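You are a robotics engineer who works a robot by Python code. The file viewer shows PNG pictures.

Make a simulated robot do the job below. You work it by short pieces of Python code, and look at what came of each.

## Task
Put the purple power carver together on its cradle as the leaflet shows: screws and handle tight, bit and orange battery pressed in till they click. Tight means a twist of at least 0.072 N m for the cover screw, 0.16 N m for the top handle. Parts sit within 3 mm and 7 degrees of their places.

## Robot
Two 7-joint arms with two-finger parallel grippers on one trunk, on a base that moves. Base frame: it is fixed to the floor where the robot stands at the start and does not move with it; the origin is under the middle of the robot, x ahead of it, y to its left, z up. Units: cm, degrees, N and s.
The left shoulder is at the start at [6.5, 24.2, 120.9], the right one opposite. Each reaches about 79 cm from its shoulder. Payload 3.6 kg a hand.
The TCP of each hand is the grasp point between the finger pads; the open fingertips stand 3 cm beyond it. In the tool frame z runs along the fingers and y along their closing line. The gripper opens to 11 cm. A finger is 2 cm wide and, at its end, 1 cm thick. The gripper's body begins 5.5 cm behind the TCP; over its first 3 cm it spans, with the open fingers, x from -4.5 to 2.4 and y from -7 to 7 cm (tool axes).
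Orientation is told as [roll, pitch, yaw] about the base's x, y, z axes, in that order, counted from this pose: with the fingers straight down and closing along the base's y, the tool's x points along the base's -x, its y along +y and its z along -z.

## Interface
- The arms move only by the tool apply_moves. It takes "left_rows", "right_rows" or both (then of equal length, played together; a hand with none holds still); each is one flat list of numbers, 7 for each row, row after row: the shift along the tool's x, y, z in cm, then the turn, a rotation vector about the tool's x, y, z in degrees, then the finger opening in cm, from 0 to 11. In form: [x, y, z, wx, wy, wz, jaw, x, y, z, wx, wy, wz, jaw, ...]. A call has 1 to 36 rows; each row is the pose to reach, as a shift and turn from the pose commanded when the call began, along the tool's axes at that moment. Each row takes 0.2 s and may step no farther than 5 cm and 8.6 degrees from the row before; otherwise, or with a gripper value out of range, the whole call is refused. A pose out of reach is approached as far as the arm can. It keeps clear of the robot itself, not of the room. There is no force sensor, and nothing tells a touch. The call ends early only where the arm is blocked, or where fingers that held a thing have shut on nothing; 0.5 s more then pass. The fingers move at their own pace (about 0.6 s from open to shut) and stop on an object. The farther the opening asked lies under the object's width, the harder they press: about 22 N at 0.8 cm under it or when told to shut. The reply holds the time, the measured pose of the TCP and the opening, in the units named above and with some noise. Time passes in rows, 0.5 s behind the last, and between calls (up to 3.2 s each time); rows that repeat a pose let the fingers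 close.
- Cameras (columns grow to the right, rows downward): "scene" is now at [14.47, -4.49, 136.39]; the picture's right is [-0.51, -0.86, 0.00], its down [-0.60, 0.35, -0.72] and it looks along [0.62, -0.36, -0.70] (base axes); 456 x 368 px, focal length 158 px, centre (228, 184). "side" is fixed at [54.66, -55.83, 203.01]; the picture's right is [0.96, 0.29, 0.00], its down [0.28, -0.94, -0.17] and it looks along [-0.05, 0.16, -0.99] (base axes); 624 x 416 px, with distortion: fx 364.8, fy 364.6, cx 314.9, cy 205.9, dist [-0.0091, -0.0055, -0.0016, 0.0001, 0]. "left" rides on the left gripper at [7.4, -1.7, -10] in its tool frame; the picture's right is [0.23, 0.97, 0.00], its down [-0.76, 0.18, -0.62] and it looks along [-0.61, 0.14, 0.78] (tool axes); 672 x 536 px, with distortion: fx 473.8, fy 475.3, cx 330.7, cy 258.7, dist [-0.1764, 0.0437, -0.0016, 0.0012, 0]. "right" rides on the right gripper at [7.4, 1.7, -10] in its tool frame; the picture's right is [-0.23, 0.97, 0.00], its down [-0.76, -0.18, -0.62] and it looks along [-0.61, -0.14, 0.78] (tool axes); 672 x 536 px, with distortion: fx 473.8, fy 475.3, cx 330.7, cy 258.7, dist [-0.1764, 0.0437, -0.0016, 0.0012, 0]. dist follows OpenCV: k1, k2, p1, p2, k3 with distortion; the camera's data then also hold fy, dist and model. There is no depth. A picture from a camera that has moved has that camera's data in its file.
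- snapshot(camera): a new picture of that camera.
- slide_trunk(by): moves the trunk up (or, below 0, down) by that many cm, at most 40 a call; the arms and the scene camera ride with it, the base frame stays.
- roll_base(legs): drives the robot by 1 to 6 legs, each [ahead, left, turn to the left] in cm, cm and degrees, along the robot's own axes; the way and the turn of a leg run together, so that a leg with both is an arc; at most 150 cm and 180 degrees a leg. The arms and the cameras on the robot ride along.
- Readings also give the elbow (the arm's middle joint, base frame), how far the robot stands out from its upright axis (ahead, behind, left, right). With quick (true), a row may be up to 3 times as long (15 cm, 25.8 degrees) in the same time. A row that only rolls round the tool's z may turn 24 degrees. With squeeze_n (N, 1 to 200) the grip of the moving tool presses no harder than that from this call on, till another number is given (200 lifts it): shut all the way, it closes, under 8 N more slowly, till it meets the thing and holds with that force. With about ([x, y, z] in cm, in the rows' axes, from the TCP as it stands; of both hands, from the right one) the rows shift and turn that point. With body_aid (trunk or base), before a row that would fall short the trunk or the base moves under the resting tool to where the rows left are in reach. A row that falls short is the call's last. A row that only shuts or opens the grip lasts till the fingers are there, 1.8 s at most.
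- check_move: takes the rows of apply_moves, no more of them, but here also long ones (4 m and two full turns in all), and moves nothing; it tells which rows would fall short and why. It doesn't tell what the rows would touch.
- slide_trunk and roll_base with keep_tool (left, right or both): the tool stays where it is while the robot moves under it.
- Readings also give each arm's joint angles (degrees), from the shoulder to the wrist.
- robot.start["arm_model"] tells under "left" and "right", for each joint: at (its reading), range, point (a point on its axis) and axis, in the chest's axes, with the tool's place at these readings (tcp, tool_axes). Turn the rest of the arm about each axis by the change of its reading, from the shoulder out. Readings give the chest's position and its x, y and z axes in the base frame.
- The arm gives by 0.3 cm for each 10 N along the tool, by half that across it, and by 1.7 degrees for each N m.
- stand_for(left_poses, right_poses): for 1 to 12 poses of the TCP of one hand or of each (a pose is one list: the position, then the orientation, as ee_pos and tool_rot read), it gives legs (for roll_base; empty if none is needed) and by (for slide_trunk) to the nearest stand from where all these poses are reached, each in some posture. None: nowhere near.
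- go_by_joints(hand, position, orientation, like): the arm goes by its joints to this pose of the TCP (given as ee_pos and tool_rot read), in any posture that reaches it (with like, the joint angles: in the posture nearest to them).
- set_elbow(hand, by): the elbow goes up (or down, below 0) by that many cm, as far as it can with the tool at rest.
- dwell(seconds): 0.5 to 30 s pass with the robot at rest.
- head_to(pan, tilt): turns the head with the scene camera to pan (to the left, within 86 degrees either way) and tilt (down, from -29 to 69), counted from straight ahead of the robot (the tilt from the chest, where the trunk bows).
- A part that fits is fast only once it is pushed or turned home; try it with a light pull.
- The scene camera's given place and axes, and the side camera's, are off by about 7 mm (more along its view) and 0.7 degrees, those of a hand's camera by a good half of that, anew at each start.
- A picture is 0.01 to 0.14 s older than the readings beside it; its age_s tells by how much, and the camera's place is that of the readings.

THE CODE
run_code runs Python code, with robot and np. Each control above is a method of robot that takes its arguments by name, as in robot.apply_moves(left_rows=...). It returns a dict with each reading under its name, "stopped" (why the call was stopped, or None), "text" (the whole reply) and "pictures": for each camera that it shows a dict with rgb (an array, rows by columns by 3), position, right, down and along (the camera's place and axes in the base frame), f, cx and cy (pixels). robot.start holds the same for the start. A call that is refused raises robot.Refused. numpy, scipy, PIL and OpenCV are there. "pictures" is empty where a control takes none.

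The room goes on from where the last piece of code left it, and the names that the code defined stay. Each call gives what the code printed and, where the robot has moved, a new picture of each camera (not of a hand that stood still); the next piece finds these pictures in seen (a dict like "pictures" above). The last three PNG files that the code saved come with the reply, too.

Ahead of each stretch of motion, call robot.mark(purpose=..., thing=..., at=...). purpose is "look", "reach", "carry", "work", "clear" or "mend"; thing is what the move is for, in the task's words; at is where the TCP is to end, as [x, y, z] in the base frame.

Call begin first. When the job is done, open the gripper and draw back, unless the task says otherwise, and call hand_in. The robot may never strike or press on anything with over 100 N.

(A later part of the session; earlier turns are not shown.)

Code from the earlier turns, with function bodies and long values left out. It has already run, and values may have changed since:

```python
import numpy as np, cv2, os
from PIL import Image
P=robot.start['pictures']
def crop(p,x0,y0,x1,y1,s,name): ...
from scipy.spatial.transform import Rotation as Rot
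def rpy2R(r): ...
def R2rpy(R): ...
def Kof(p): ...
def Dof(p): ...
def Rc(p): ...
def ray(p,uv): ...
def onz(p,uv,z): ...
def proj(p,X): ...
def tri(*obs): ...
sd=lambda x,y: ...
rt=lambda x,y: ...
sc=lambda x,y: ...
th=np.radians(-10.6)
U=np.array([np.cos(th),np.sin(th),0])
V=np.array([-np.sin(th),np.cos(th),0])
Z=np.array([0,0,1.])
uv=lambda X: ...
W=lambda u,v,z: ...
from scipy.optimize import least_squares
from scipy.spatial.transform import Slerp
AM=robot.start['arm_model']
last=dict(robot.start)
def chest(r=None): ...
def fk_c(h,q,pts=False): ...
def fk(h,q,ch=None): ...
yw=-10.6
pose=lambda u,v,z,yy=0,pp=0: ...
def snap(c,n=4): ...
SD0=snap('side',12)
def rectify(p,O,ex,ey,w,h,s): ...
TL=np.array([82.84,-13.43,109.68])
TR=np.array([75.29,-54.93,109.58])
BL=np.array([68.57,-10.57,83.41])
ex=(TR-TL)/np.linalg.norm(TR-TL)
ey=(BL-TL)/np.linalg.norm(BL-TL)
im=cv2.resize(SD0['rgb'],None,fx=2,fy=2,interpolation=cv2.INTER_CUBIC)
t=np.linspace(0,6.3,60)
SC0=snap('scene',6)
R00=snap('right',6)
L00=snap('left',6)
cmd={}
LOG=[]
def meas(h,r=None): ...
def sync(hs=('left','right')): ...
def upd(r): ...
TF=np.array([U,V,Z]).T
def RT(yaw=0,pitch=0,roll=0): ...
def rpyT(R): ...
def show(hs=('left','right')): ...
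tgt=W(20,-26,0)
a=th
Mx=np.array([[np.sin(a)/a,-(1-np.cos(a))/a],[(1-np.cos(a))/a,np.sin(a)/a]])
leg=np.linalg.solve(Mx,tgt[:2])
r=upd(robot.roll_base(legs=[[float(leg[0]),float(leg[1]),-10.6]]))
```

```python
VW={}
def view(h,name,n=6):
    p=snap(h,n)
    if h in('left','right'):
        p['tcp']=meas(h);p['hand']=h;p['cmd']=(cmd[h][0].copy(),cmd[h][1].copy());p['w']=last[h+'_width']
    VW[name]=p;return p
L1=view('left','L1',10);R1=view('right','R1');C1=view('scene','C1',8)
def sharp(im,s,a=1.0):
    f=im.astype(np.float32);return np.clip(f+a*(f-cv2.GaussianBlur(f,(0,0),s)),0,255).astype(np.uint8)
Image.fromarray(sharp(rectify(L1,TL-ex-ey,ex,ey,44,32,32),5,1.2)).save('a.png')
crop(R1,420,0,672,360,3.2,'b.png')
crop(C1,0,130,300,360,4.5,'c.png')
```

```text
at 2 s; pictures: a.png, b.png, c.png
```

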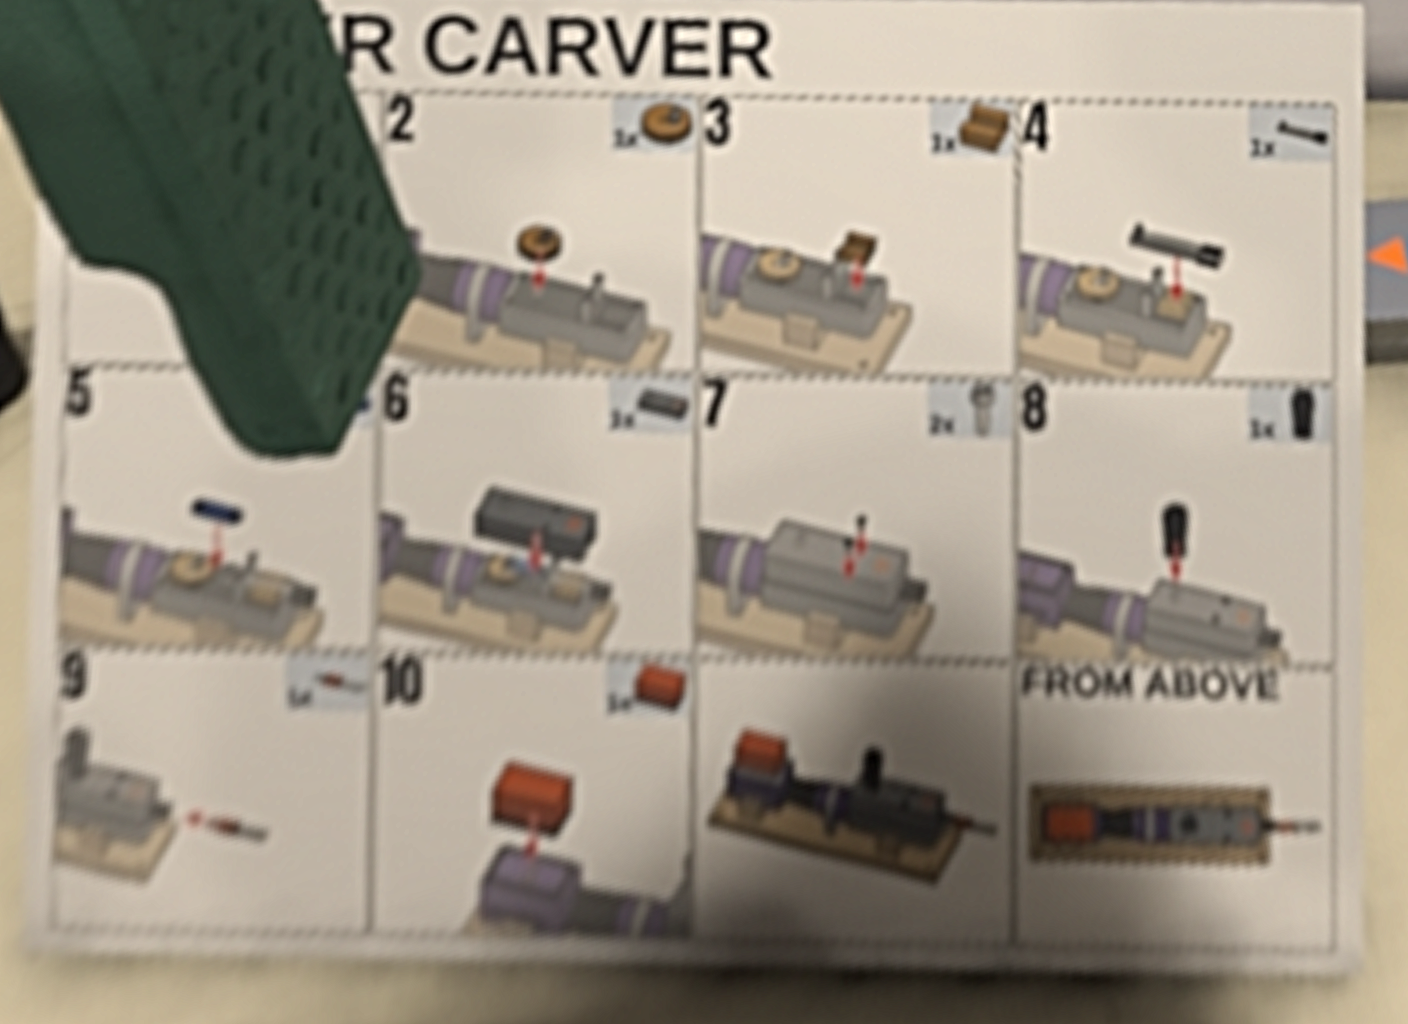

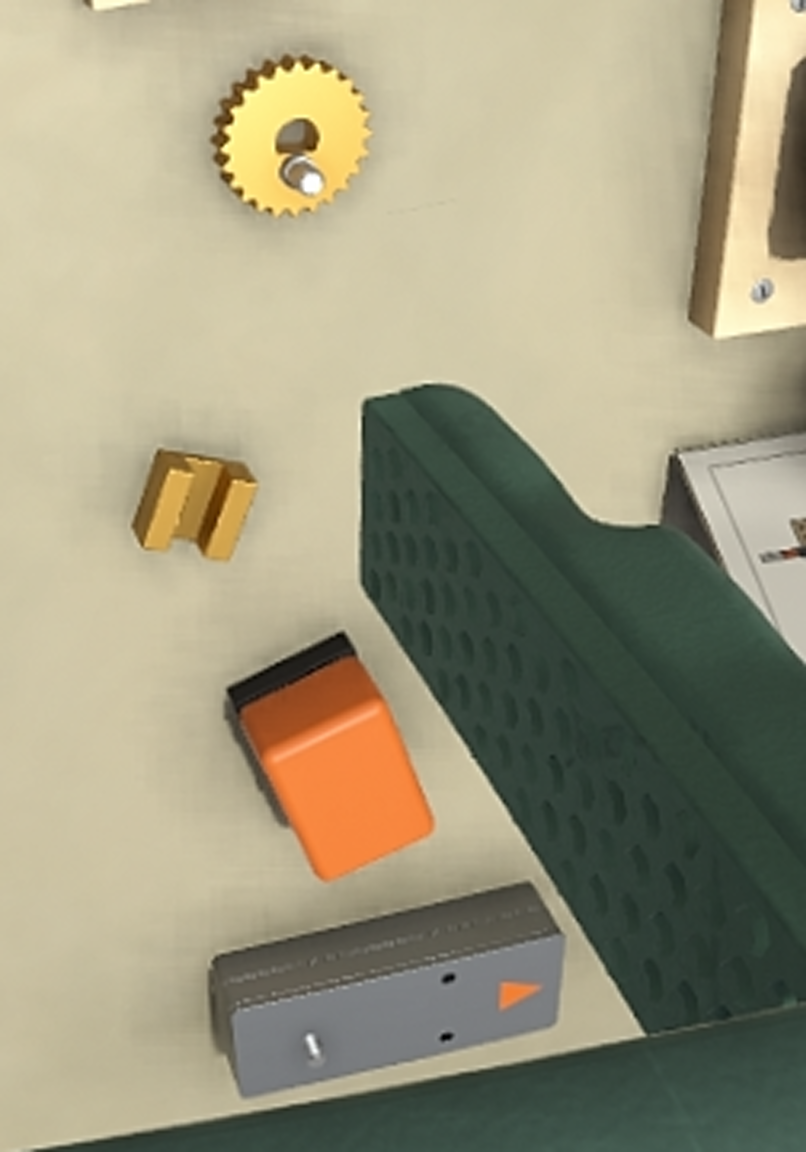

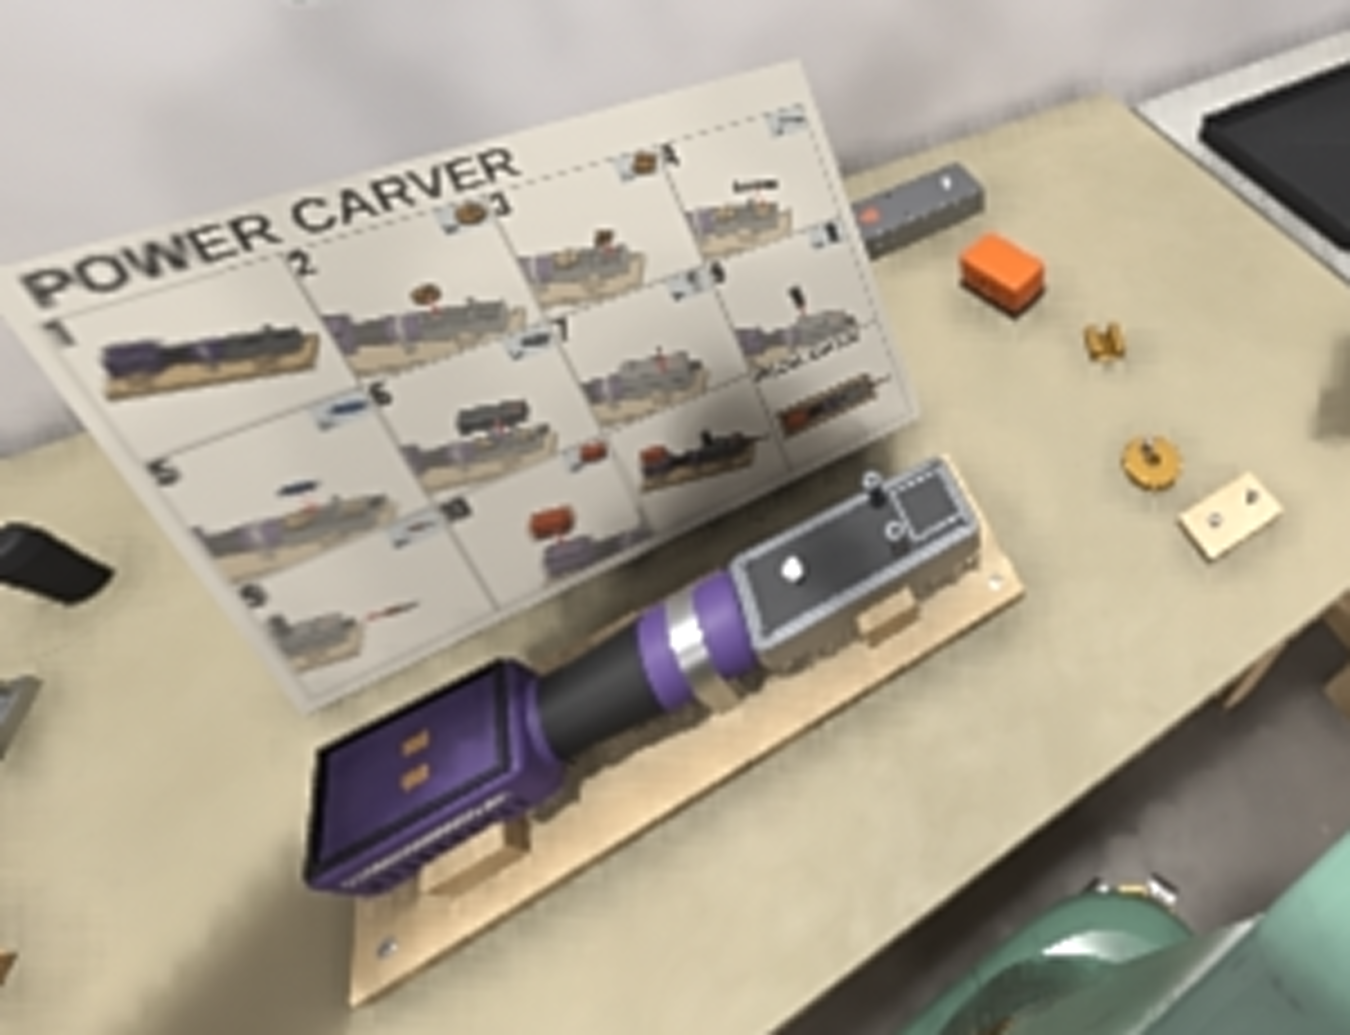

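```python
np.set_printoptions(precision=3,suppress=True,linewidth=150)
for h,p0,p1 in(('right',P['right'],R1),('left',P['left'],L1)):
    for p,rd in((p0,robot.start),(p1,last)):
        t,R=meas(h,rd);print(h,R.T@(p['position']-t),(R.T@Rc(p)).T.ravel(),p['position'])
    print(seen[h]['position'] if h in seen else None)
    m=AM[h];c,C=chest(robot.start);t=C@np.array(m['tcp'])+c;R=C@np.array(m['tool_axes']).T
    print('  model',t,R.T@(p0['position']-t),np.round((R.T@Rc(p0)).T.ravel(),4).tolist())
print(C1['position'],P['scene']['position'])
crop(R00,320,180,490,300,7,'a.png');crop(R00,120,120,240,230,8,'b.png');crop(R1,470,5,555,80,12,'c.png')
```

```text
right [ 7.267  1.66  -9.927] [-0.228  0.974  0.001 -0.761 -0.178 -0.624 -0.607 -0.143  0.781] [ 20.94 -41.3  131.02]
right [ 7.374  1.772 -9.914] [-0.228  0.974  0.    -0.762 -0.178 -0.622 -0.606 -0.142  0.783] [ 28.63 -74.19 130.87]
[ 28.63 -74.19 130.87]
  model [ 28.179 -42.951 121.102] [ 7.232  1.653 -9.923] [-0.2276, 0.9738, -0.0009, -0.7614, -0.1785, -0.6232, -0.6071, -0.1412, 0.7821]
left [  7.378  -1.73  -10.077] [ 0.226  0.974  0.001 -0.761  0.177 -0.624 -0.608  0.14   0.782] [ 33.73  -5.19 141.24]
left [  7.283  -1.682 -10.123] [ 0.228  0.974 -0.001 -0.763  0.178 -0.622 -0.605  0.142  0.783] [ 47.64 -40.84 141.23]
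[ 47.64 -40.84 141.23]
  model [ 40.938  -3.333 131.289] [ 7.208 -1.856 -9.952] [0.2256, 0.9743, 0.0002, -0.7625, 0.1766, -0.6225, -0.6065, 0.1403, 0.7827]
[ 28.84 -36.8  136.36] [ 14.47  -4.49 136.39]
at 2 s; pictures: a.png, b.png, c.png
```

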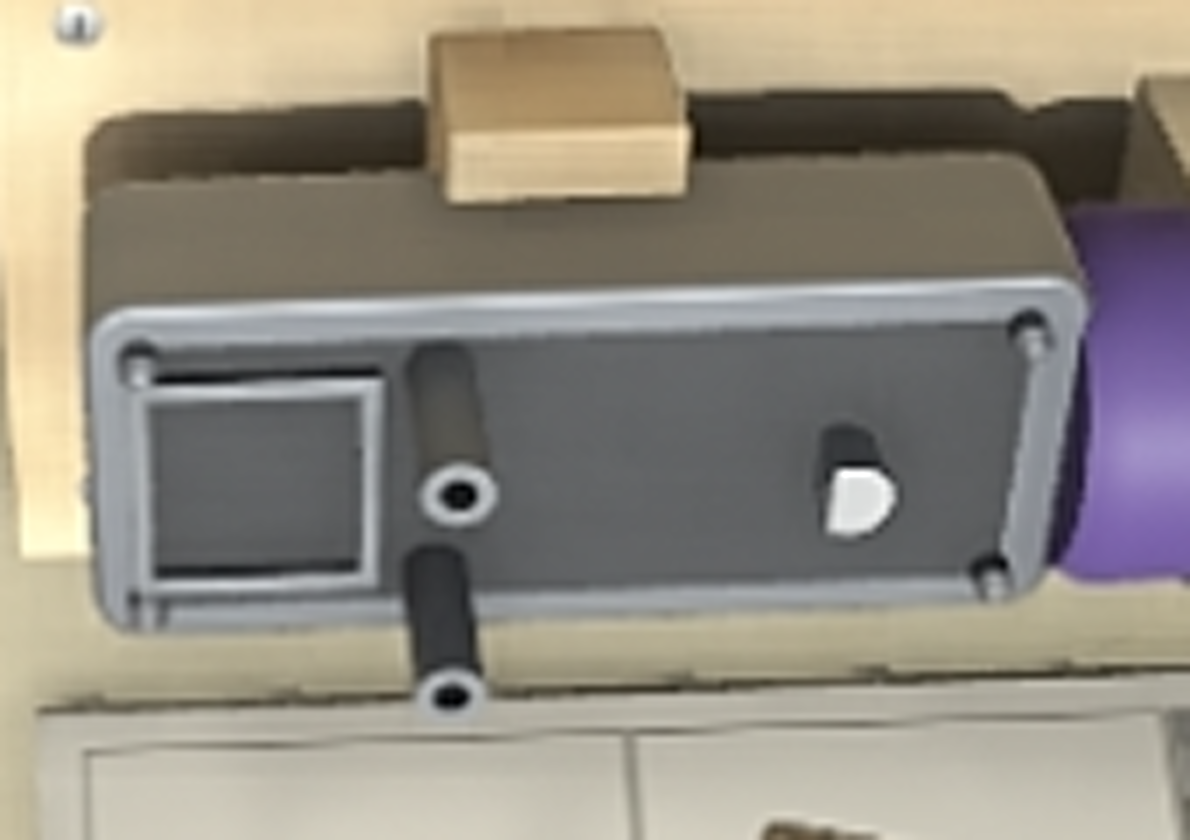

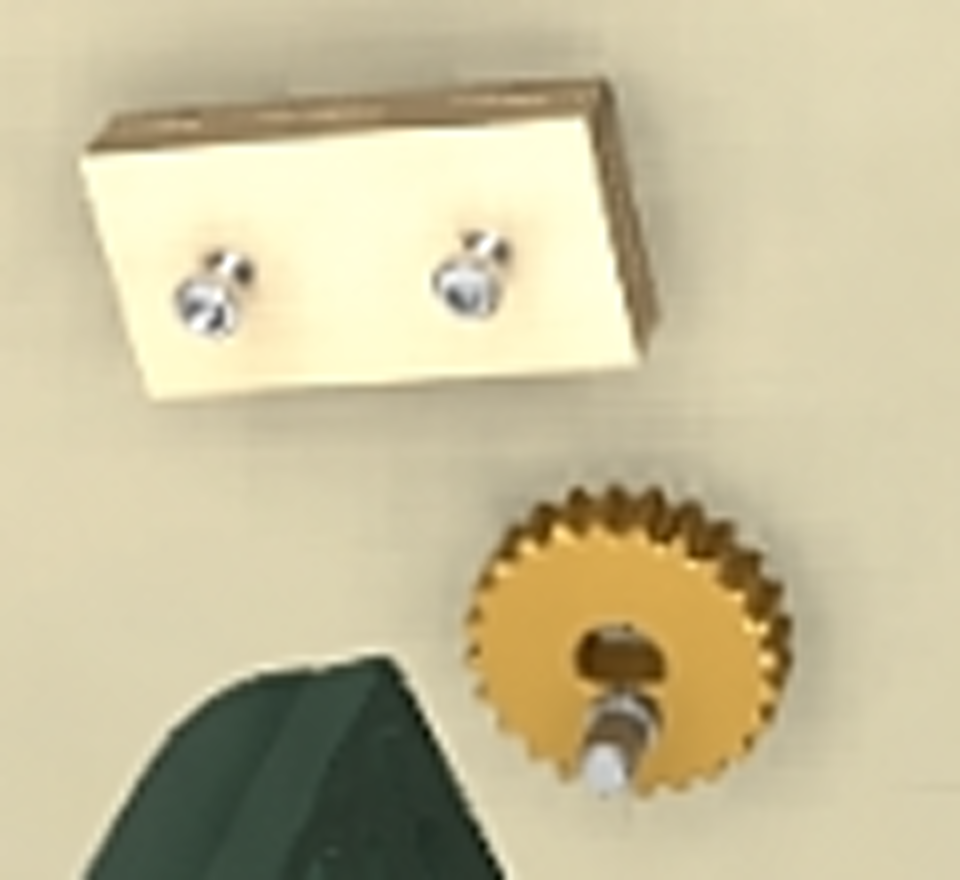

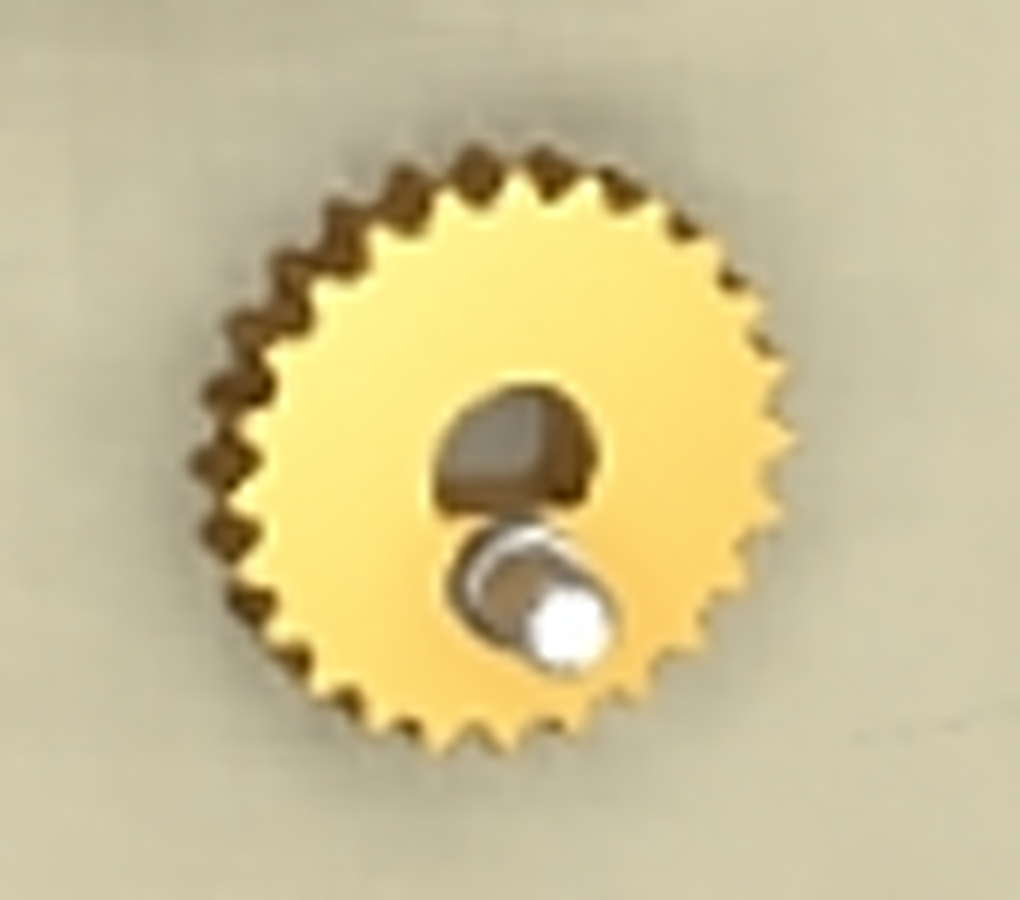

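```python
np.set_printoptions(precision=2,suppress=True,linewidth=150)
def orth(R):
    u,s,vt=np.linalg.svd(R);return u@vt
def mount(sg,ph=13.1,t=38.53,r=7.54,z=-10.0):
    ph=np.radians(ph)*sg;t=np.radians(t)
    ri=np.array([-np.sin(ph),np.cos(ph),0]);al=np.array([-np.sin(t)*np.cos(ph),-np.sin(t)*np.sin(ph),np.cos(t)])
    return np.array([r*np.cos(ph),r*np.sin(ph),z]),np.array([ri,np.cross(al,ri),al]).T
MN={'right':mount(1),'left':mount(-1)}
CAL={'right':np.zeros(6),'left':np.zeros(6)}   # shift (tool axes, cm), turn (camera axes, deg)
def toolof(p):
    m,M=MN[p['hand']];R=orth(Rc(p))@M.T;return np.array(p['position'])-R@m,R
def cam(p,frame='table',cal=None):
    # corrected camera, in table (u,v,z) or tool coordinates
    q=dict(p)
    if 'hand' in p:
        c=CAL[p['hand']] if cal is None else cal
        m,M=MN[p['hand']];o=m+c[:3];C=M@Rot.from_rotvec(np.radians(c[3:6])).as_matrix()
        if frame=='table':
            t,R=toolof(p);o=TF.T@(t+R@o)+p.get('off',0);C=TF.T@R@C
    else:
        o=TF.T@p['position'];C=TF.T@orth(Rc(p))
    q['position']=o;q['right'],q['down'],q['along']=C.T;return q
R00['hand']='right';L00['hand']='left';VW['R0']=R00;VW['L0']=L00
def top(q,u0,v0,z,half,s=60,grid=1.0,hv=None):
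    # plan view: up = +u, left = +v
    hv=hv or half
    im=rectify(q,np.array([u0+half,v0+hv,z]),np.array([0,-1.,0]),np.array([-1.,0,0]),2*hv,2*half,s).copy()
    if grid:
        ov=im.copy()
        for g in np.arange(np.ceil((u0-half)/grid)*grid,u0+half,grid):
            y=int(round((u0+half-g)*s));cv2.line(ov,(0,y),(im.shape[1],y),(0,255,255),1)
        for g in np.arange(np.ceil((v0-hv)/grid)*grid,v0+hv,grid):
            x=int(round((v0+hv-g)*s));cv2.line(ov,(x,0),(x,im.shape[0]),(0,255,255),1)
        im=cv2.addWeighted(ov,.3,im,.7,0)
        for g in np.arange(np.ceil((u0-half)/grid)*grid,u0+half,grid): cv2.putText(im,'%g'%g,(2,int((u0+half-g)*s)+4),0,.4,(255,0,0),1)
        for g in np.arange(np.ceil((v0-hv)/grid)*grid,v0+hv,grid): cv2.putText(im,'%g'%g,(int((v0+hv-g)*s)-12,12),0,.4,(255,0,0),1)
    return im
def save(n,*ims):
    H=max(i.shape[0] for i in ims)
    Image.fromarray(np.hstack([np.pad(i,((0,H-i.shape[0]),(0,4),(0,0))) for i in ims])).save(n)
def dense(h,wps,blend=0.45):
    # wps: (uvz, R or None, jaw or None[, speed cm/row])
    Ps=[cmd[h][0]];Rs=[cmd[h][1]];J=[cmd[h][2]];S=[4.6]
    for w in wps:
        Ps.append(TF@np.array(w[0],float));Rs.append(Rs[-1] if w[1] is None else w[1]);J.append(J[-1] if w[2] is None else w[2]);S.append(w[3] if len(w)>3 else 4.6)
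    n=len(wps);ts=np.linspace(0,n,200*n+1);Ps=np.array(Ps)
    X=np.array([np.interp(ts,np.arange(n+1),Ps[:,k]) for k in range(3)]).T
    for i in range(1,n):
        l0=np.linalg.norm(Ps[i]-Ps[i-1]);l1=np.linalg.norm(Ps[i+1]-Ps[i]);d=blend*min(l0,l1)
        if d<1e-3: continue
        a,b=d/l0,d/l1;A=Ps[i]+(Ps[i-1]-Ps[i])*a;B=Ps[i]+(Ps[i+1]-Ps[i])*b
        m=(ts>i-a)&(ts<i+b);t=np.interp(ts[m],[i-a,i,i+b],[0,.5,1])[:,None]
        X[m]=(1-t)**2*A+2*t*(1-t)*Ps[i]+t*t*B
    RR=Slerp(np.arange(n+1),Rot.from_matrix(np.array(Rs)));Q=RR(ts)
    seg=np.clip(np.ceil(ts).astype(int),1,n)
    c=np.maximum(np.linalg.norm(np.diff(X,axis=0),axis=1)/np.array(S)[seg[1:]],np.degrees((Q[1:]*Q[:-1].inv()).magnitude())/8.0)+1e-7
    return dict(ts=ts,X=X,RR=RR,C=np.r_[0,np.cumsum(c)],J=J,n=n)
def prof(N):
    w=np.ones(N)
    if N>=3: w[0]=w[-1]=.5
    if N>=7: w[0]=w[-1]=.35;w[1]=w[-2]=.75
    return w
def nrows(C):
    N=1
    while prof(N).sum()<C: N+=1
    return N
def sample(D,N):
    w=prof(N);t=np.interp(np.cumsum(w)/w.sum()*D['C'][-1],D['C'],D['ts']);t[-1]=D['n']
    return [(np.array([np.interp(x,D['ts'],D['X'][:,k]) for k in range(3)]),D['RR'](x).as_matrix(),D['J'][int(np.clip(np.ceil(x),1,D['n']))]) for x in t]
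def torows(h,poses):
    p0,R,_=cmd[h];out=[]
    for p,Q,j in poses: out+=list(R.T@(p-p0))+list(np.degrees(Rot.from_matrix(R.T@Q).as_rotvec()))+[j]
    return [round(float(x),4) for x in out]
def play(ps,check=False,**kw):
    N=len(next(iter(ps.values())))
    if check:
        k=int(np.ceil(N/36));idx=sorted(set(list(range(N-1,-1,-k))))
        r=robot.check_move(**{h+'_rows':torows(h,[ps[h][i] for i in idx]) for h in ps});print(N,'rows:',r['text']);return r
    for s in range(0,N,36):
        r=upd(robot.apply_moves(**{h+'_rows':torows(h,ps[h][s:s+36]) for h in ps},**kw))
        for h in ps: cmd[h]=list(ps[h][s:s+36][-1])
        if r['stopped']:
            print('STOPPED',r['text']);sync(tuple(ps));break
    for h in ps:
        if h in r['pictures']: PAIRS.append((h,meas(h),{k:v for k,v in r['pictures'][h].items() if k!='rgb'}))
    show(tuple(ps));return r
PAIRS=[]
def go(left=None,right=None,check=False,blend=.45,hold=0,**kw):
    D={h:dense(h,w,blend) for h,w in(('left',left),('right',right)) if w}
    N=nrows(max(d['C'][-1] for d in D.values()))
    ps={h:sample(d,N) for h,d in D.items()}
    for h in ps: ps[h]+=[ps[h][-1]]*hold
    return play(ps,check,**kw)
def mark(pu,th_,at): robot.mark(purpose=pu,thing=th_,at=[round(float(x),1) for x in TF@np.array(at,float)])
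for p in(R1,L1):
    print(proj(cam(p,'tool'),[[1,5.5,3],[-1,5.5,3],[1,-5.5,3],[-1,-5.5,3]]))
print('gear hole',tri((cam(R00),(120+621/8-.44,120+652/8-.44)),(cam(R1),(470+516/12-.46,5+465/12-.46))))
print('gear pin',tri((cam(R00),(120+603/8-.44,120+770/8-.44)),(cam(R1),(470+568/12-.46,5+628/12-.46))))
save('a.png',top(cam(R00),55.5,-54,84.3,4,70),top(cam(R1),55.5,-54,84.3,4,70))
save('b.png',top(cam(L00),76,17,84.5,8,40),top(cam(L1),76,17,84.5,8,40))
def zoom(p,cx,cy,hw,s,hh=None):
    hh=hh or hw;x0=int(cx-hw);y0=int(cy-hh)
    M=np.array([[1/s,0,x0],[0,1/s,y0]]);im=cv2.warpAffine(p['rgb'],M,(int(2*hw*s),int(2*hh*s)),flags=cv2.INTER_CUBIC|cv2.WARP_INVERSE_MAP)
    st=10 if s>=4 else 20 if s>=2 else 50
    for x in range(x0-x0%st+st,int(x0+2*hw),st): cv2.line(im,(int((x-x0)*s),0),(int((x-x0)*s),8),(255,0,0),1);cv2.putText(im,str(x),(int((x-x0)*s)-12,20),0,.38,(255,0,0),1)
    for y in range(y0-y0%st+st,int(y0+2*hh),st): cv2.line(im,(0,int((y-y0)*s)),(8,int((y-y0)*s)),(255,0,0),1);cv2.putText(im,str(y),(10,int((y-y0)*s)+4),0,.38,(255,0,0),1)
    return im
save('c.png',zoom(R1,160,240,50,6),zoom(R1,560,155,50,6))
```

```text
[[504.54 124.81]
 [505.85 182.68]
 [159.57 197.48]
 [183.86 245.34]]
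[[502.32 197.36]
 [477.88 245.32]
 [157.45 125.06]
 [156.07 182.82]]
gear hole (array([ 55.5 , -53.15,  85.44]), array([0.01, 0.01]))
gear pin (array([ 56.4 , -53.26,  87.02]), array([0.04, 0.04]))
at 2 s; pictures: a.png, b.png, c.png
```

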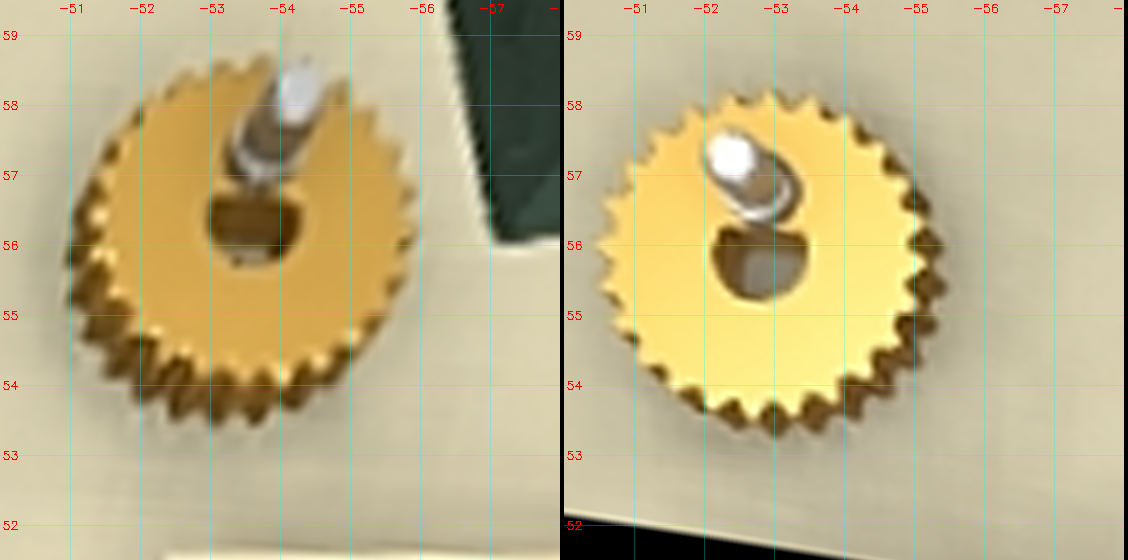

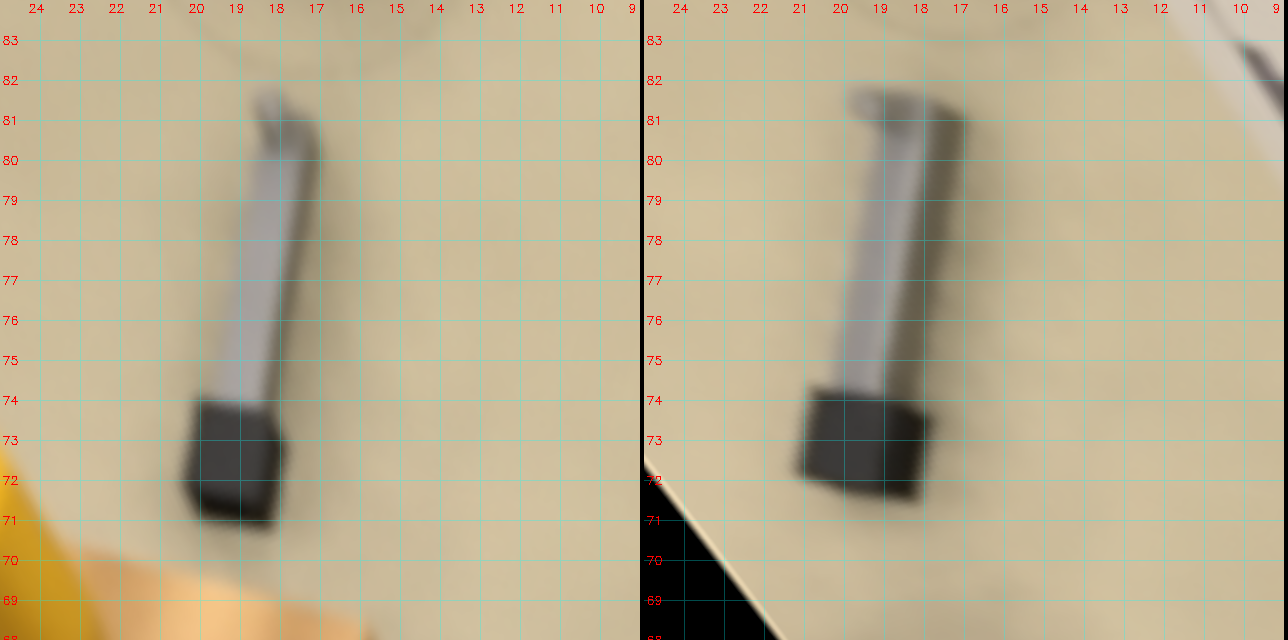

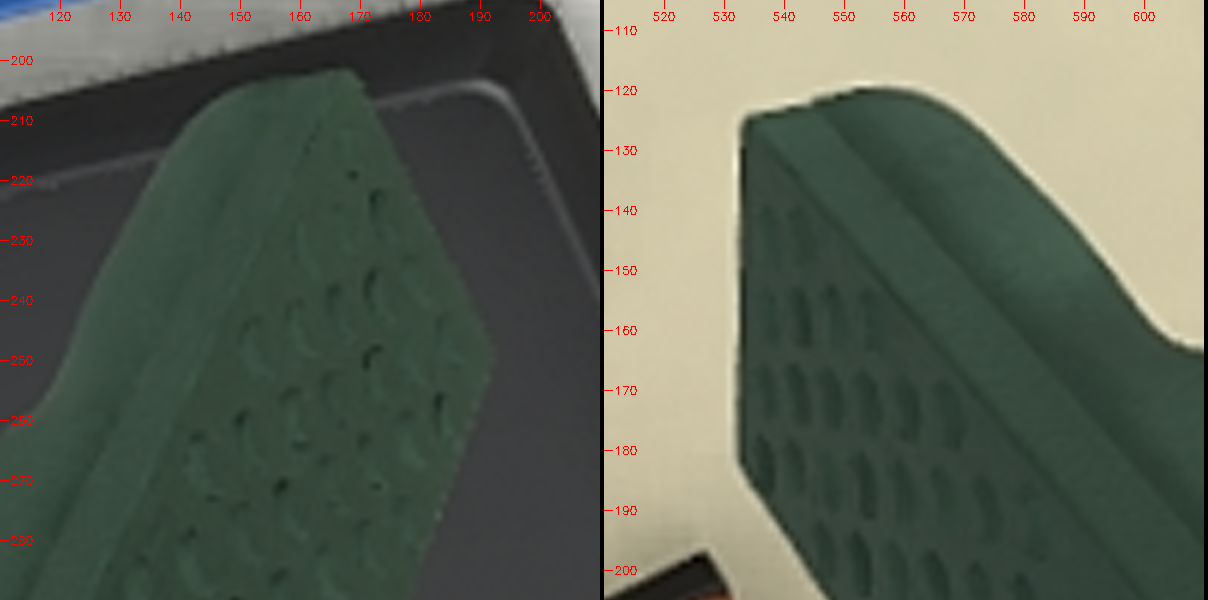

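```python
def sync(hs=('left','right')):
    for h in hs:
        p=dict(robot.snapshot(camera=h)['pictures'][h]);p['hand']=h
        t,R=toolof(p);cmd[h]=[t,R,cmd[h][2]]
sync()
Lw=[((70,10,117),RT(-6),None),((76,18.3,102),RT(-10),5.)]
Rw=[((55.5,-53.6,95),RT(-5),7.)]
r=go(left=Lw,right=Rw,check=True)
print({k:v for k,v in r.items()})
```

```text
15 rows: left hand would fall short: row 8, 9, 10, 11, 12, 13, 14, 15 (row 8: joint 7 at its end (1 is at the shoulder); short by 3.5 cm and 2.0 degrees; another posture of the arm reaches the last pose; with body_aid the robot looks for a place from which the rows are in reach)
{'stopped': None, 'text': 'left hand would fall short: row 8, 9, 10, 11, 12, 13, 14, 15 (row 8: joint 7 at its end (1 is at the shoulder); short by 3.5 cm and 2.0 degrees; another posture of the arm reaches the last pose; with body_aid the robot looks for a place from which the rows are in reach)', 'left hand would fall short': 'row 8, 9, 10, 11, 12, 13, 14, 15 (row 8: joint 7 at its end (1 is at the shoulder); short by 3.5 cm and 2.0 degrees; another posture of the arm reaches the last pose; with body_aid the robot looks for a place from which the rows are in reach)', 'pictures': {}}
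at 2 s; pictures: scene, side
```

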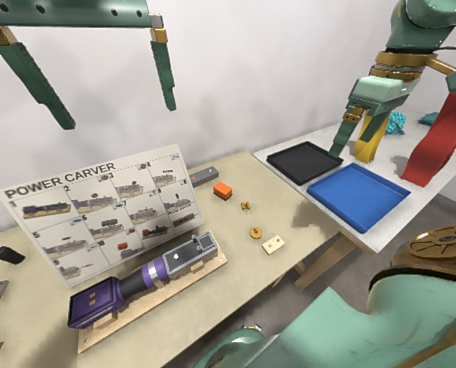

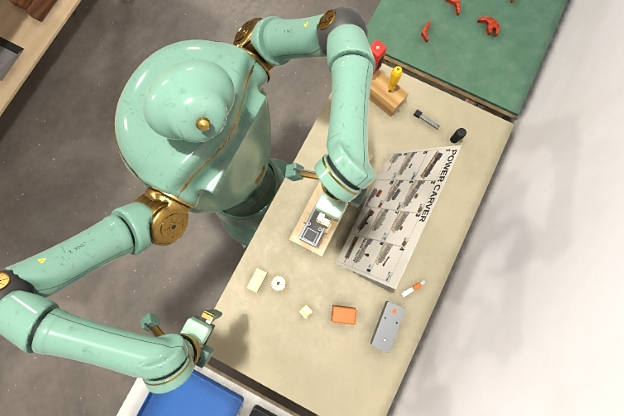

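```python
def ik(h,puvz,R,q0,free7=True,wq=0.02,ch=None):
    tp=TF@np.array(puvz,float);rg=np.array(AM[h]['range'],float).copy()
    if free7: rg[6]=[-720,720]
    q0=np.clip(np.array(q0,float),rg[:,0]+.5,rg[:,1]-.5)
    def f(q):
        p,Q,ps=fk(h,q,ch)
        return np.r_[p-tp,np.degrees(Rot.from_matrix(Q@R.T).as_rotvec())*.5,wq*(q-q0)*np.array([1,1,1,1,.5,.5,.01])*.3]
    s=least_squares(f,q0,bounds=(rg[:,0],rg[:,1]));p,Q,ps=fk(h,s.x,ch)
    return s.x,np.linalg.norm(s.fun[:6]),uv(ps[3])
np.set_printoptions(precision=1)
keysL=[('plunger',(77,18,87),-10),('pl place',(58,-35,94),90),('link',(51.5,9.5,87),-20),('link place',(58,-30,96),90),('handle',(86.5,17,91),0),('handle pl',(58,-27,102),0),('red',(51.5,21,103),-25),('screw',(58,-33,116),0)]
for nm,q0 in(('cur',last['left_joint angles']),('flip',[100,40,-60,70,20,-100,0])):
    print(nm)
    for k,p,y in keysL:
        q,e,el=ik('left',p,RT(y),q0);print('  ',k,q,round(e,2),el)
keysR=[('gear',(55.5,-53.5,87),-5),('gear pl',(58,-27,94),-90),('guide',(67.5,-57,87),-35),('guide pl',(58,-36,94),-90),('batt',(78,-52.5,88),20),('batt pl',(58,-5,98),-90),('cover',(92,-49.5,88),90),('bit',(95,-35.5,87),55),('screw',(49,-56,89),0)]
for nm,q0 in(('cur',last['right_joint angles']),('flip',[100,40,-60,70,-60,100,0])):
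    print(nm)
    for k,p,y in keysR:
        q,e,el=ik('right',p,RT(y),q0);print('  ',k,q,round(e,2),el)
np.set_printoptions(precision=2)
```

```text
cur
   plunger [  94.1   44.5 -119.4   54.6  -93.    74.4 -204.7] 0.0 [ 50.8  18.  118.2]
   pl place [ 107.2   -7.4 -114.3   92.  -101.4   75.9  -16.5] 0.0 [ 57.3  -8.7 125. ]
   link [ 109.4   79.2 -137.1  129.3 -132.5   72.8 -165.8] 0.01 [ 34.9  28.2 120.6]
   link place [ 110.9    1.7 -114.3  102.5 -102.    75.6  -15.8] 0.0 [ 57.6  -3.7 127.2]
   handle [  88.1   22.5 -104.8   11.3 -100.3   89.6 -218.5] 2.71 [ 56.3   7.3 115.5]
   handle pl [ 118.1    8.8 -110.5  108.7  -97.7   80.4 -110.1] 0.01 [ 56.5   0.1 131.1]
   red [ 122.   101.7 -109.2  123.1 -131.9  119.5 -223.8] 0.01 [ 23.9  28.9 118.6]
   screw [ 130.1    0.7  -98.8   91.8  -87.2   98.4 -124.3] 0.0 [ 53.5  -4.5 137.5]
flip
   plunger [ 68.5  44.9 -63.5  54.6 101.3 -99.5  26.4] 0.0 [ 48.4  18.2 110.6]
   pl place [  79.1   -2.3  -86.2   92.   110.9 -116.5  221.6] 0.0 [ 56.5  -6.1 111.5]
   link [ 66.8  82.4 -90.9 129.3  89.5 -81.7  54.5] 0.01 [ 32.8  28.4 117.4]
   link place [  82.9    6.9  -86.5  102.5  115.1 -116.3  223.1] 0.0 [ 57.3  -1.1 113.3]
   handle [ 82.9  21.3 -48.6  11.3  81.5 -96.5  16.2] 2.72 [ 56.3   7.3 115.4]
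   handle pl [  91.5   12.3  -84.1  108.7  126.1 -118.4  135.6] 0.0 [ 57.9   1.8 118.1]
   red [  -6.4   64.9   33.8  123.   152.2 -164.    68.6] 0.03 [ 26.3  26.8 109. ]
   screw [ 109.6   -0.   -77.    91.9  148.7 -128.   140.1] 0.0 [ 57.3  -4.9 128.3]
cur
   gear [-53.3 147.   14.1 126.9  82.4 -34.2 100. ] 0.01 [ 51.8 -66.8 131.5]
   gear pl [-66.  147.   62.  126.6 107.4 -66.7 199.3] 10.43 [ 54.1 -65.2 127.5]
   guide [-59.  147.   20.5  99.  122.  -40.1  87.3] 0.01 [ 52.9 -66.5 129.1]
   guide pl [-66.  147.   57.5 125.2 107.5 -70.4 198.5] 3.36 [ 54.1 -65.3 127.3]
   batt [-66.  147.   37.6  83.5 127.8 -54.9  30.6] 4.22 [ 54.  -65.9 126.5]
   batt pl [-66.  147.   72.8 127.7 108.9 -58.7 199.4] 27.71 [ 54.1 -65.  128. ]
   cover [-66.  147.   42.4  75.2 129.  -53.3 -45.8] 14.72 [ 54.  -65.7 126.7]
   bit [-66.  147.   49.8  84.8 118.9 -49.6   2.2] 22.81 [ 54.1 -65.5 127. ]
   screw [-46.1 134.6   7.3 140.4  71.1 -43.4 102.5] 0.01 [ 46.9 -72.4 131.8]
flip
   gear [  70.5   65.3  -91.2  126.9 -142.    91.7 -137.3] 0.01 [ 41.4 -77.5 113.8]
   gear pl [  87.7   15.4  -94.9  109.3 -134.   104.2  -27.8] 0.01 [ 57.6 -55.8 115.5]
   guide [  74.8   56.   -87.    99.  -132.3   91.4 -127.3] 0.01 [ 45.8 -74.6 113.4]
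   guide pl [  85.4   32.5  -92.7  120.4 -136.8  105.8  -34.7] 0.01 [ 54.5 -64.7 115. ]
   batt [  79.8   35.6  -86.1   69.3 -129.8   94.8  166.1] 0.0 [ 53.2 -66.2 113. ]
   batt pl [  90.1  -23.   -90.1   65.8 -131.5  107.1  -34.9] 1.45 [ 54.5 -35.5 117.5]
   cover [  84.     4.8  -81.3   11.3 -126.    86.9   71.6] 5.05 [ 57.8 -50.1 114.1]
   bit [  83.5   -6.5  -82.9   11.2 -125.6   81.4  120.4] 9.07 [ 57.  -43.9 113.9]
   screw [  68.3   77.7  -91.8  140.4 -144.7   90.9 -140.4] 0.01 [ 35.6 -80.3 116.2]
at 2 s; pictures: none, as the robot has not moved
```

```python
np.set_printoptions(precision=1)
keysR=[('gear hov',(55.5,-53.6,96),85),('gear',(55.5,-53.5,87),85),('gear pl',(58,-27,94),0),('guide',(67.5,-57,87),145),('guide pl',(58,-36,94),90),('batt',(78,-52.5,88),20),('batt pl',(58,-5,98),90),('cover',(92,-49.5,88),83),('cover pl',(58,-31,96),270),('screw',(49,-56,89),90)]
for k,p,y in keysR:
    q,e,el=ik('right',p,RT(y),[85,55,-100,110,95,-90,0]);print('  ',k,q,round(e,2),el)
qg=ik('right',(55.5,-53.6,96),RT(85),[85,55,-100,110,95,-90,0])[0]
q0=np.array(last['right_joint angles'])
for s in np.linspace(0,1,9):
    p,R,ps=fk('right',q0+(qg-q0)*s);print(uv(p),rpyT(R),uv(ps[3]))
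for q3 in(-70,-90,-110,-130):
    print(ik('left',(58,-35,94),RT(270),[90-(q3+90),0,q3,92,-110,90,150]))
np.set_printoptions(precision=2)
Lw=[((66,6,122),RT(90),None),((76.5,18.3,102),RT(170),5.)]
r=go(left=Lw,check=True)
```

```text
gear hov [ 91.2  68.8 -96.4 133.6 110.6 -99.7  11.6] 0.0 [ 41.3 -78.5 119.1]
   gear [  81.2   64.7 -103.6  126.9   91.7  -86.     7. ] 0.0 [ 42.5 -77.4 115.8]
   gear pl [  89.    15.3  -96.2  109.3  111.4 -102.3  127. ] 0.0 [ 57.7 -55.8 116.1]
   guide [ 84.1  55.7 -99.7  98.9 103.3 -84.4 -74.5] 0.0 [ 46.7 -74.5 115.9]
   guide pl [  89.4   32.2  -97.1  120.4  109.6 -100.9   30.7] 0.0 [ 54.9 -64.5 116.7]
   batt [ 85.6  35.5 -96.7  69.3 111.5 -88.2  41.2] 0.01 [ 53.8 -66.1 115.1]
   batt pl [  90.   -23.   -90.1   65.8  116.7 -107.1   33.3] 1.44 [ 54.5 -35.5 117.4]
   cover [ 85.3   4.9 -95.2  11.4 117.7 -85.1 -51.3] 5.05 [ 57.8 -50.1 114.1]
   cover pl [  91.7   22.9  -95.5  115.7  114.2 -103.1  215.9] 0.0 [ 57.  -59.8 117.7]
   screw [  80.6   77.3 -105.   140.4   88.3  -87.6    3.5] 0.0 [ 36.3 -80.3 117.4]
[ 49.  -69.2 121. ] [0.1 0.1 0.4] [ 20.4 -72.3 142.4]
[ 48.3 -71.1 116.7] [ 4.2 -0.3  4.3] [ 19.6 -75.7 137.9]
[ 48.3 -71.3 112.1] [ 7.8 -0.8 10.6] [ 20.1 -78.4 133.3]
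[ 49.1 -69.9 107.6] [10.5 -1.7 19.1] [ 21.8 -80.3 128.8]
[ 50.4 -67.3 103.7] [11.7 -3.  29.7] [ 24.5 -81.5 124.9]
[ 51.8 -63.9 100.7] [11.1 -4.3 41.9] [ 28.1 -81.8 121.8]
[ 53.2 -60.3  98.4] [ 8.6 -4.7 55.5] [ 32.3 -81.4 119.7]
[ 54.4 -56.7  96.9] [ 4.6 -3.6 70.1] [ 36.8 -80.3 118.8]
[ 55.5 -53.6  96. ] [ 0.  0. 85.] [ 41.3 -78.5 119.1]
(array([  79.6,   -2.2,  -86.7,   92. , -146.2,  115.8,  144.2]), np.float64(0.0016054351118525126), array([ 56.6,  -6.1, 111.7]))
(array([  91.2,   -2.7,  -98.3,   92. , -126.8,   98.8,  155.1]), np.float64(0.0006618668943151369), array([ 57.8,  -6.4, 117.2]))
(array([ 103.3,   -5.9, -110.5,   92. , -107.7,   81.4,  162.2]), np.float64(0.0005738119066702052), array([ 57.7,  -7.9, 123.2]))
(array([ 114.2,  -11.1, -121.3,   92.1,  -89.4,   65.9,  164.5]), np.float64(0.0012569963112552015), array([ 56.3, -10.4, 128.2]))
24 rows: every row is in reach
at 2 s; pictures: scene, side
```

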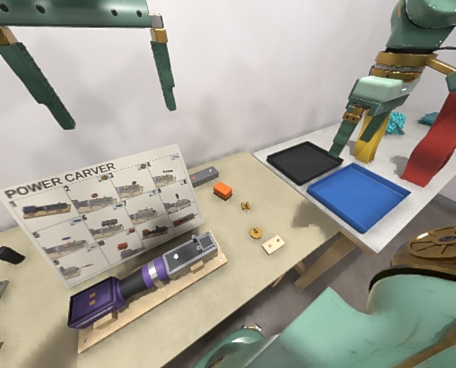

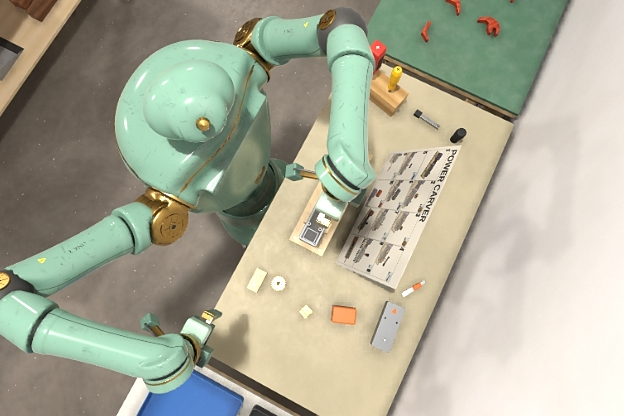

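```python
mark('reach','plunger',(64,6,117))
r=go(left=[((64,6,117),RT(90),6.)])
def gbj(h,p,R,like):
    r=upd(robot.go_by_joints(hand=h,position=[float(x) for x in TF@np.array(p,float)],orientation=[float(x) for x in R2rpy(R)],like=[float(x) for x in like]))
    cmd[h][0]=TF@np.array(p,float);cmd[h][1]=R;show((h,));return r
mark('reach','gear',(55.5,-53.6,97))
r=gbj('right',(55.5,-53.6,97),RT(85),qg);print(r['text'])
R2=view('right','R2');L2=view('left','L2')
def tl(p):
    t,R=toolof(p);print('tool',uv(t),rpyT(R),'vs cmd',uv(t-p['cmd'][0]),np.degrees(TF.T@Rot.from_matrix(R@p['cmd'][1].T).as_rotvec()),'w',p['w'])
tl(R2);tl(L2)
```

```text
t 5.8 stopped None
left uvz [ 63.68   6.08 116.61] rpyT [ 0.2  0.1 90. ] w 5.98 err [-0.32  0.08 -0.39] [-0.1  0.2 -0. ] 
   q [135.9, 60.2, -111.7, 106.5, -109.3, 119.6, -87.1] elb [ 41.26  23.83 131.23]
t 8.4 stopped None
right uvz [ 55.48 -53.66  96.91] rpyT [-0.   0.1 85. ] w 10.99 err [-0.02 -0.06 -0.09] [-0.1   0.01 -0.  ] 
   q [91.7, 69.0, -94.8, 133.8, 113.1, -101.6, 12.1] elb [ 41.11 -78.63 119.41]
t: 8.4
left_ee_pos: [63.68, -5.68, 116.8]
left_tool_rot: [0.2, 0.0, 79.3]
left_width: 5.98
left_joint angles: [136.1, 60.2, -111.7, 106.5, -109.3, 119.7, -87.2]
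left_elbow: [45.0, 15.74, 131.27]
right_ee_pos: [44.66, -62.95, 96.91]
right_tool_rot: [0.0, 0.1, 74.4]
right_width: 10.99
right_joint angles: [91.7, 69.0, -94.8, 133.8, 113.1, -101.6, 12.1]
right_elbow: [25.94, -84.85, 119.41]
trunk travel left (down, up): [-32.5, 43.8]
robot x, y, heading: [15.46, -29.18, -10.4]
stands out: [49.1, 31.3, 57.2, 58.6]
chest position: [19.78, -30.37, 121.06]
chest axes: [[0.9761, -0.1767, -0.1268], [0.1782, 0.984, 0.0001], [0.1247, -0.0227, 0.9919]]
head pan, tilt: [-30.6, 44.2]
tool [ 55.56 -53.54  96.91] [-0.02  0.07 85.02] vs cmd [ 0.06  0.06 -0.09] [-0.07 -0.02  0.02] w 10.99
tool [ 63.85   6.   116.79] [ 0.12  0.03 89.94] vs cmd [-0.15 -0.   -0.21] [-0.03  0.12 -0.06] w 5.98
at 8 s; pictures: scene, right, left, side
```

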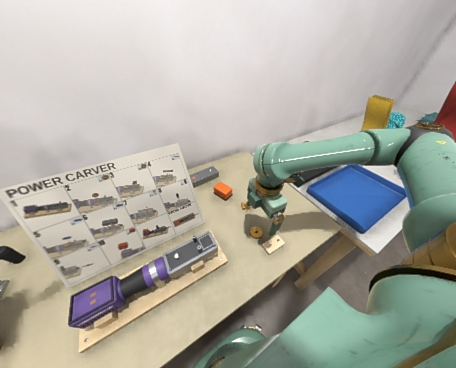

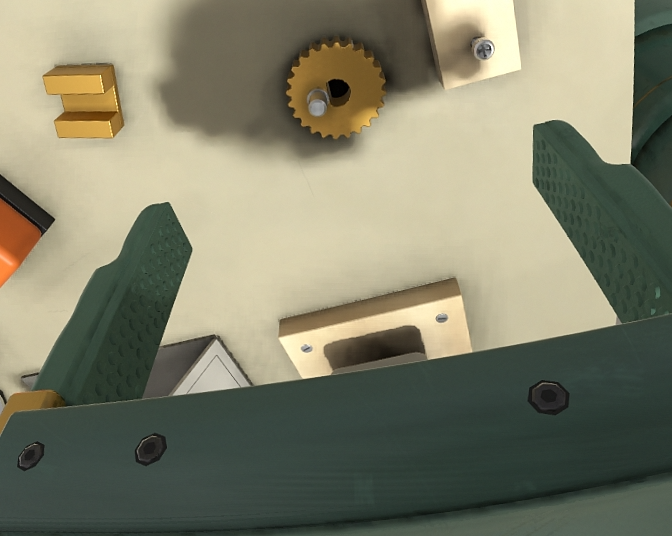

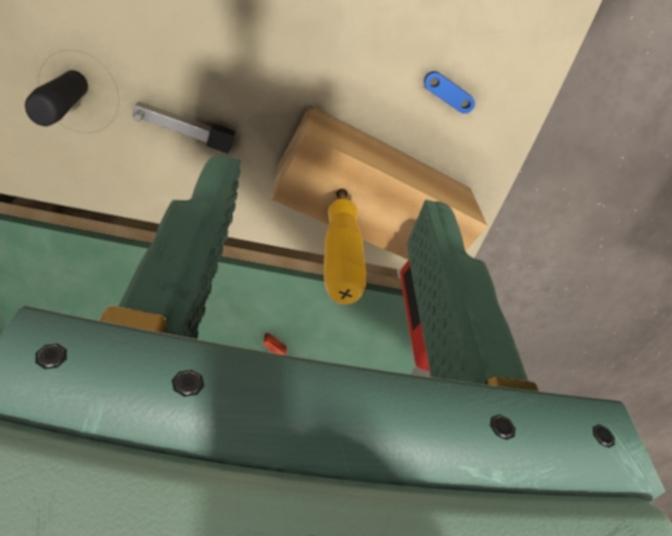

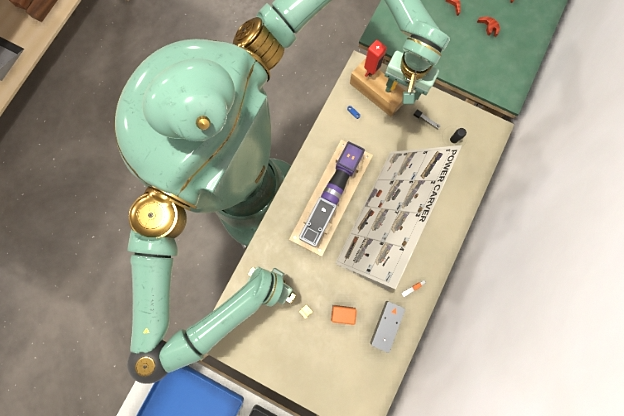

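```python
def tiles(name,items,hw=16,s=9,ncol=5):
    ims=[]
    for it in items:
        p=VW[it[0]];im=zoom(p,it[1],it[2],hw,s);cv2.putText(im,it[0],(im.shape[1]-40,im.shape[0]-6),0,.5,(255,0,255),1)
        c=int(hw*s);cv2.drawMarker(im,(int((it[1]-int(it[1]-hw))*s),int((it[2]-int(it[2]-hw))*s)),(0,255,0),cv2.MARKER_CROSS,9,1);ims.append(np.pad(im,((0,2),(0,2),(0,0))))
    while len(ims)%ncol: ims.append(ims[0]*0)
    Image.fromarray(np.vstack([np.hstack(ims[i:i+ncol]) for i in range(0,len(ims),ncol)])).save(name)
OBS={'pin':{'R0':(194.9,215.8),'R1':(516.9,56.9),'R2':(317,106.5)},
'scr1':{'R0':(177.5,156),'R2':(485.5,49.5)},
'cs1':{'R0':(330.8,183),'R1':(669.3,0.7),'R2':(441.5,317.5)},
'cs2':{'R1':(657.8,90.3),'R2':(306.5,348.5)},
'leaf':{'R0':(325.3,281.3),'R1':(631,141),'R2':(217,337)},
'blk1':{'R0':(199.6,165.3),'R2':(446,88)},
'blk2':{'R0':(192.8,134.3),'R2':(521,68.5)},
'cr1':{'R0':(317,171),'R2':(462,293)},
'cr2':{'R1':(642.5,105),'R2':(279,337)},
'g1':{'R1':(465,171),'R2':(103,75)},
'g2':{'R1':(491,175),'R2':(42,78)},
}
tiles('a.png',[(k,)+v for o in OBS.values() for k,v in o.items()],hw=12,s=11)
save('b.png',zoom(R2,336,90,60,8),zoom(R2,82,100,50,6))
```

```text
at 8 s; pictures: a.png, b.png
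```

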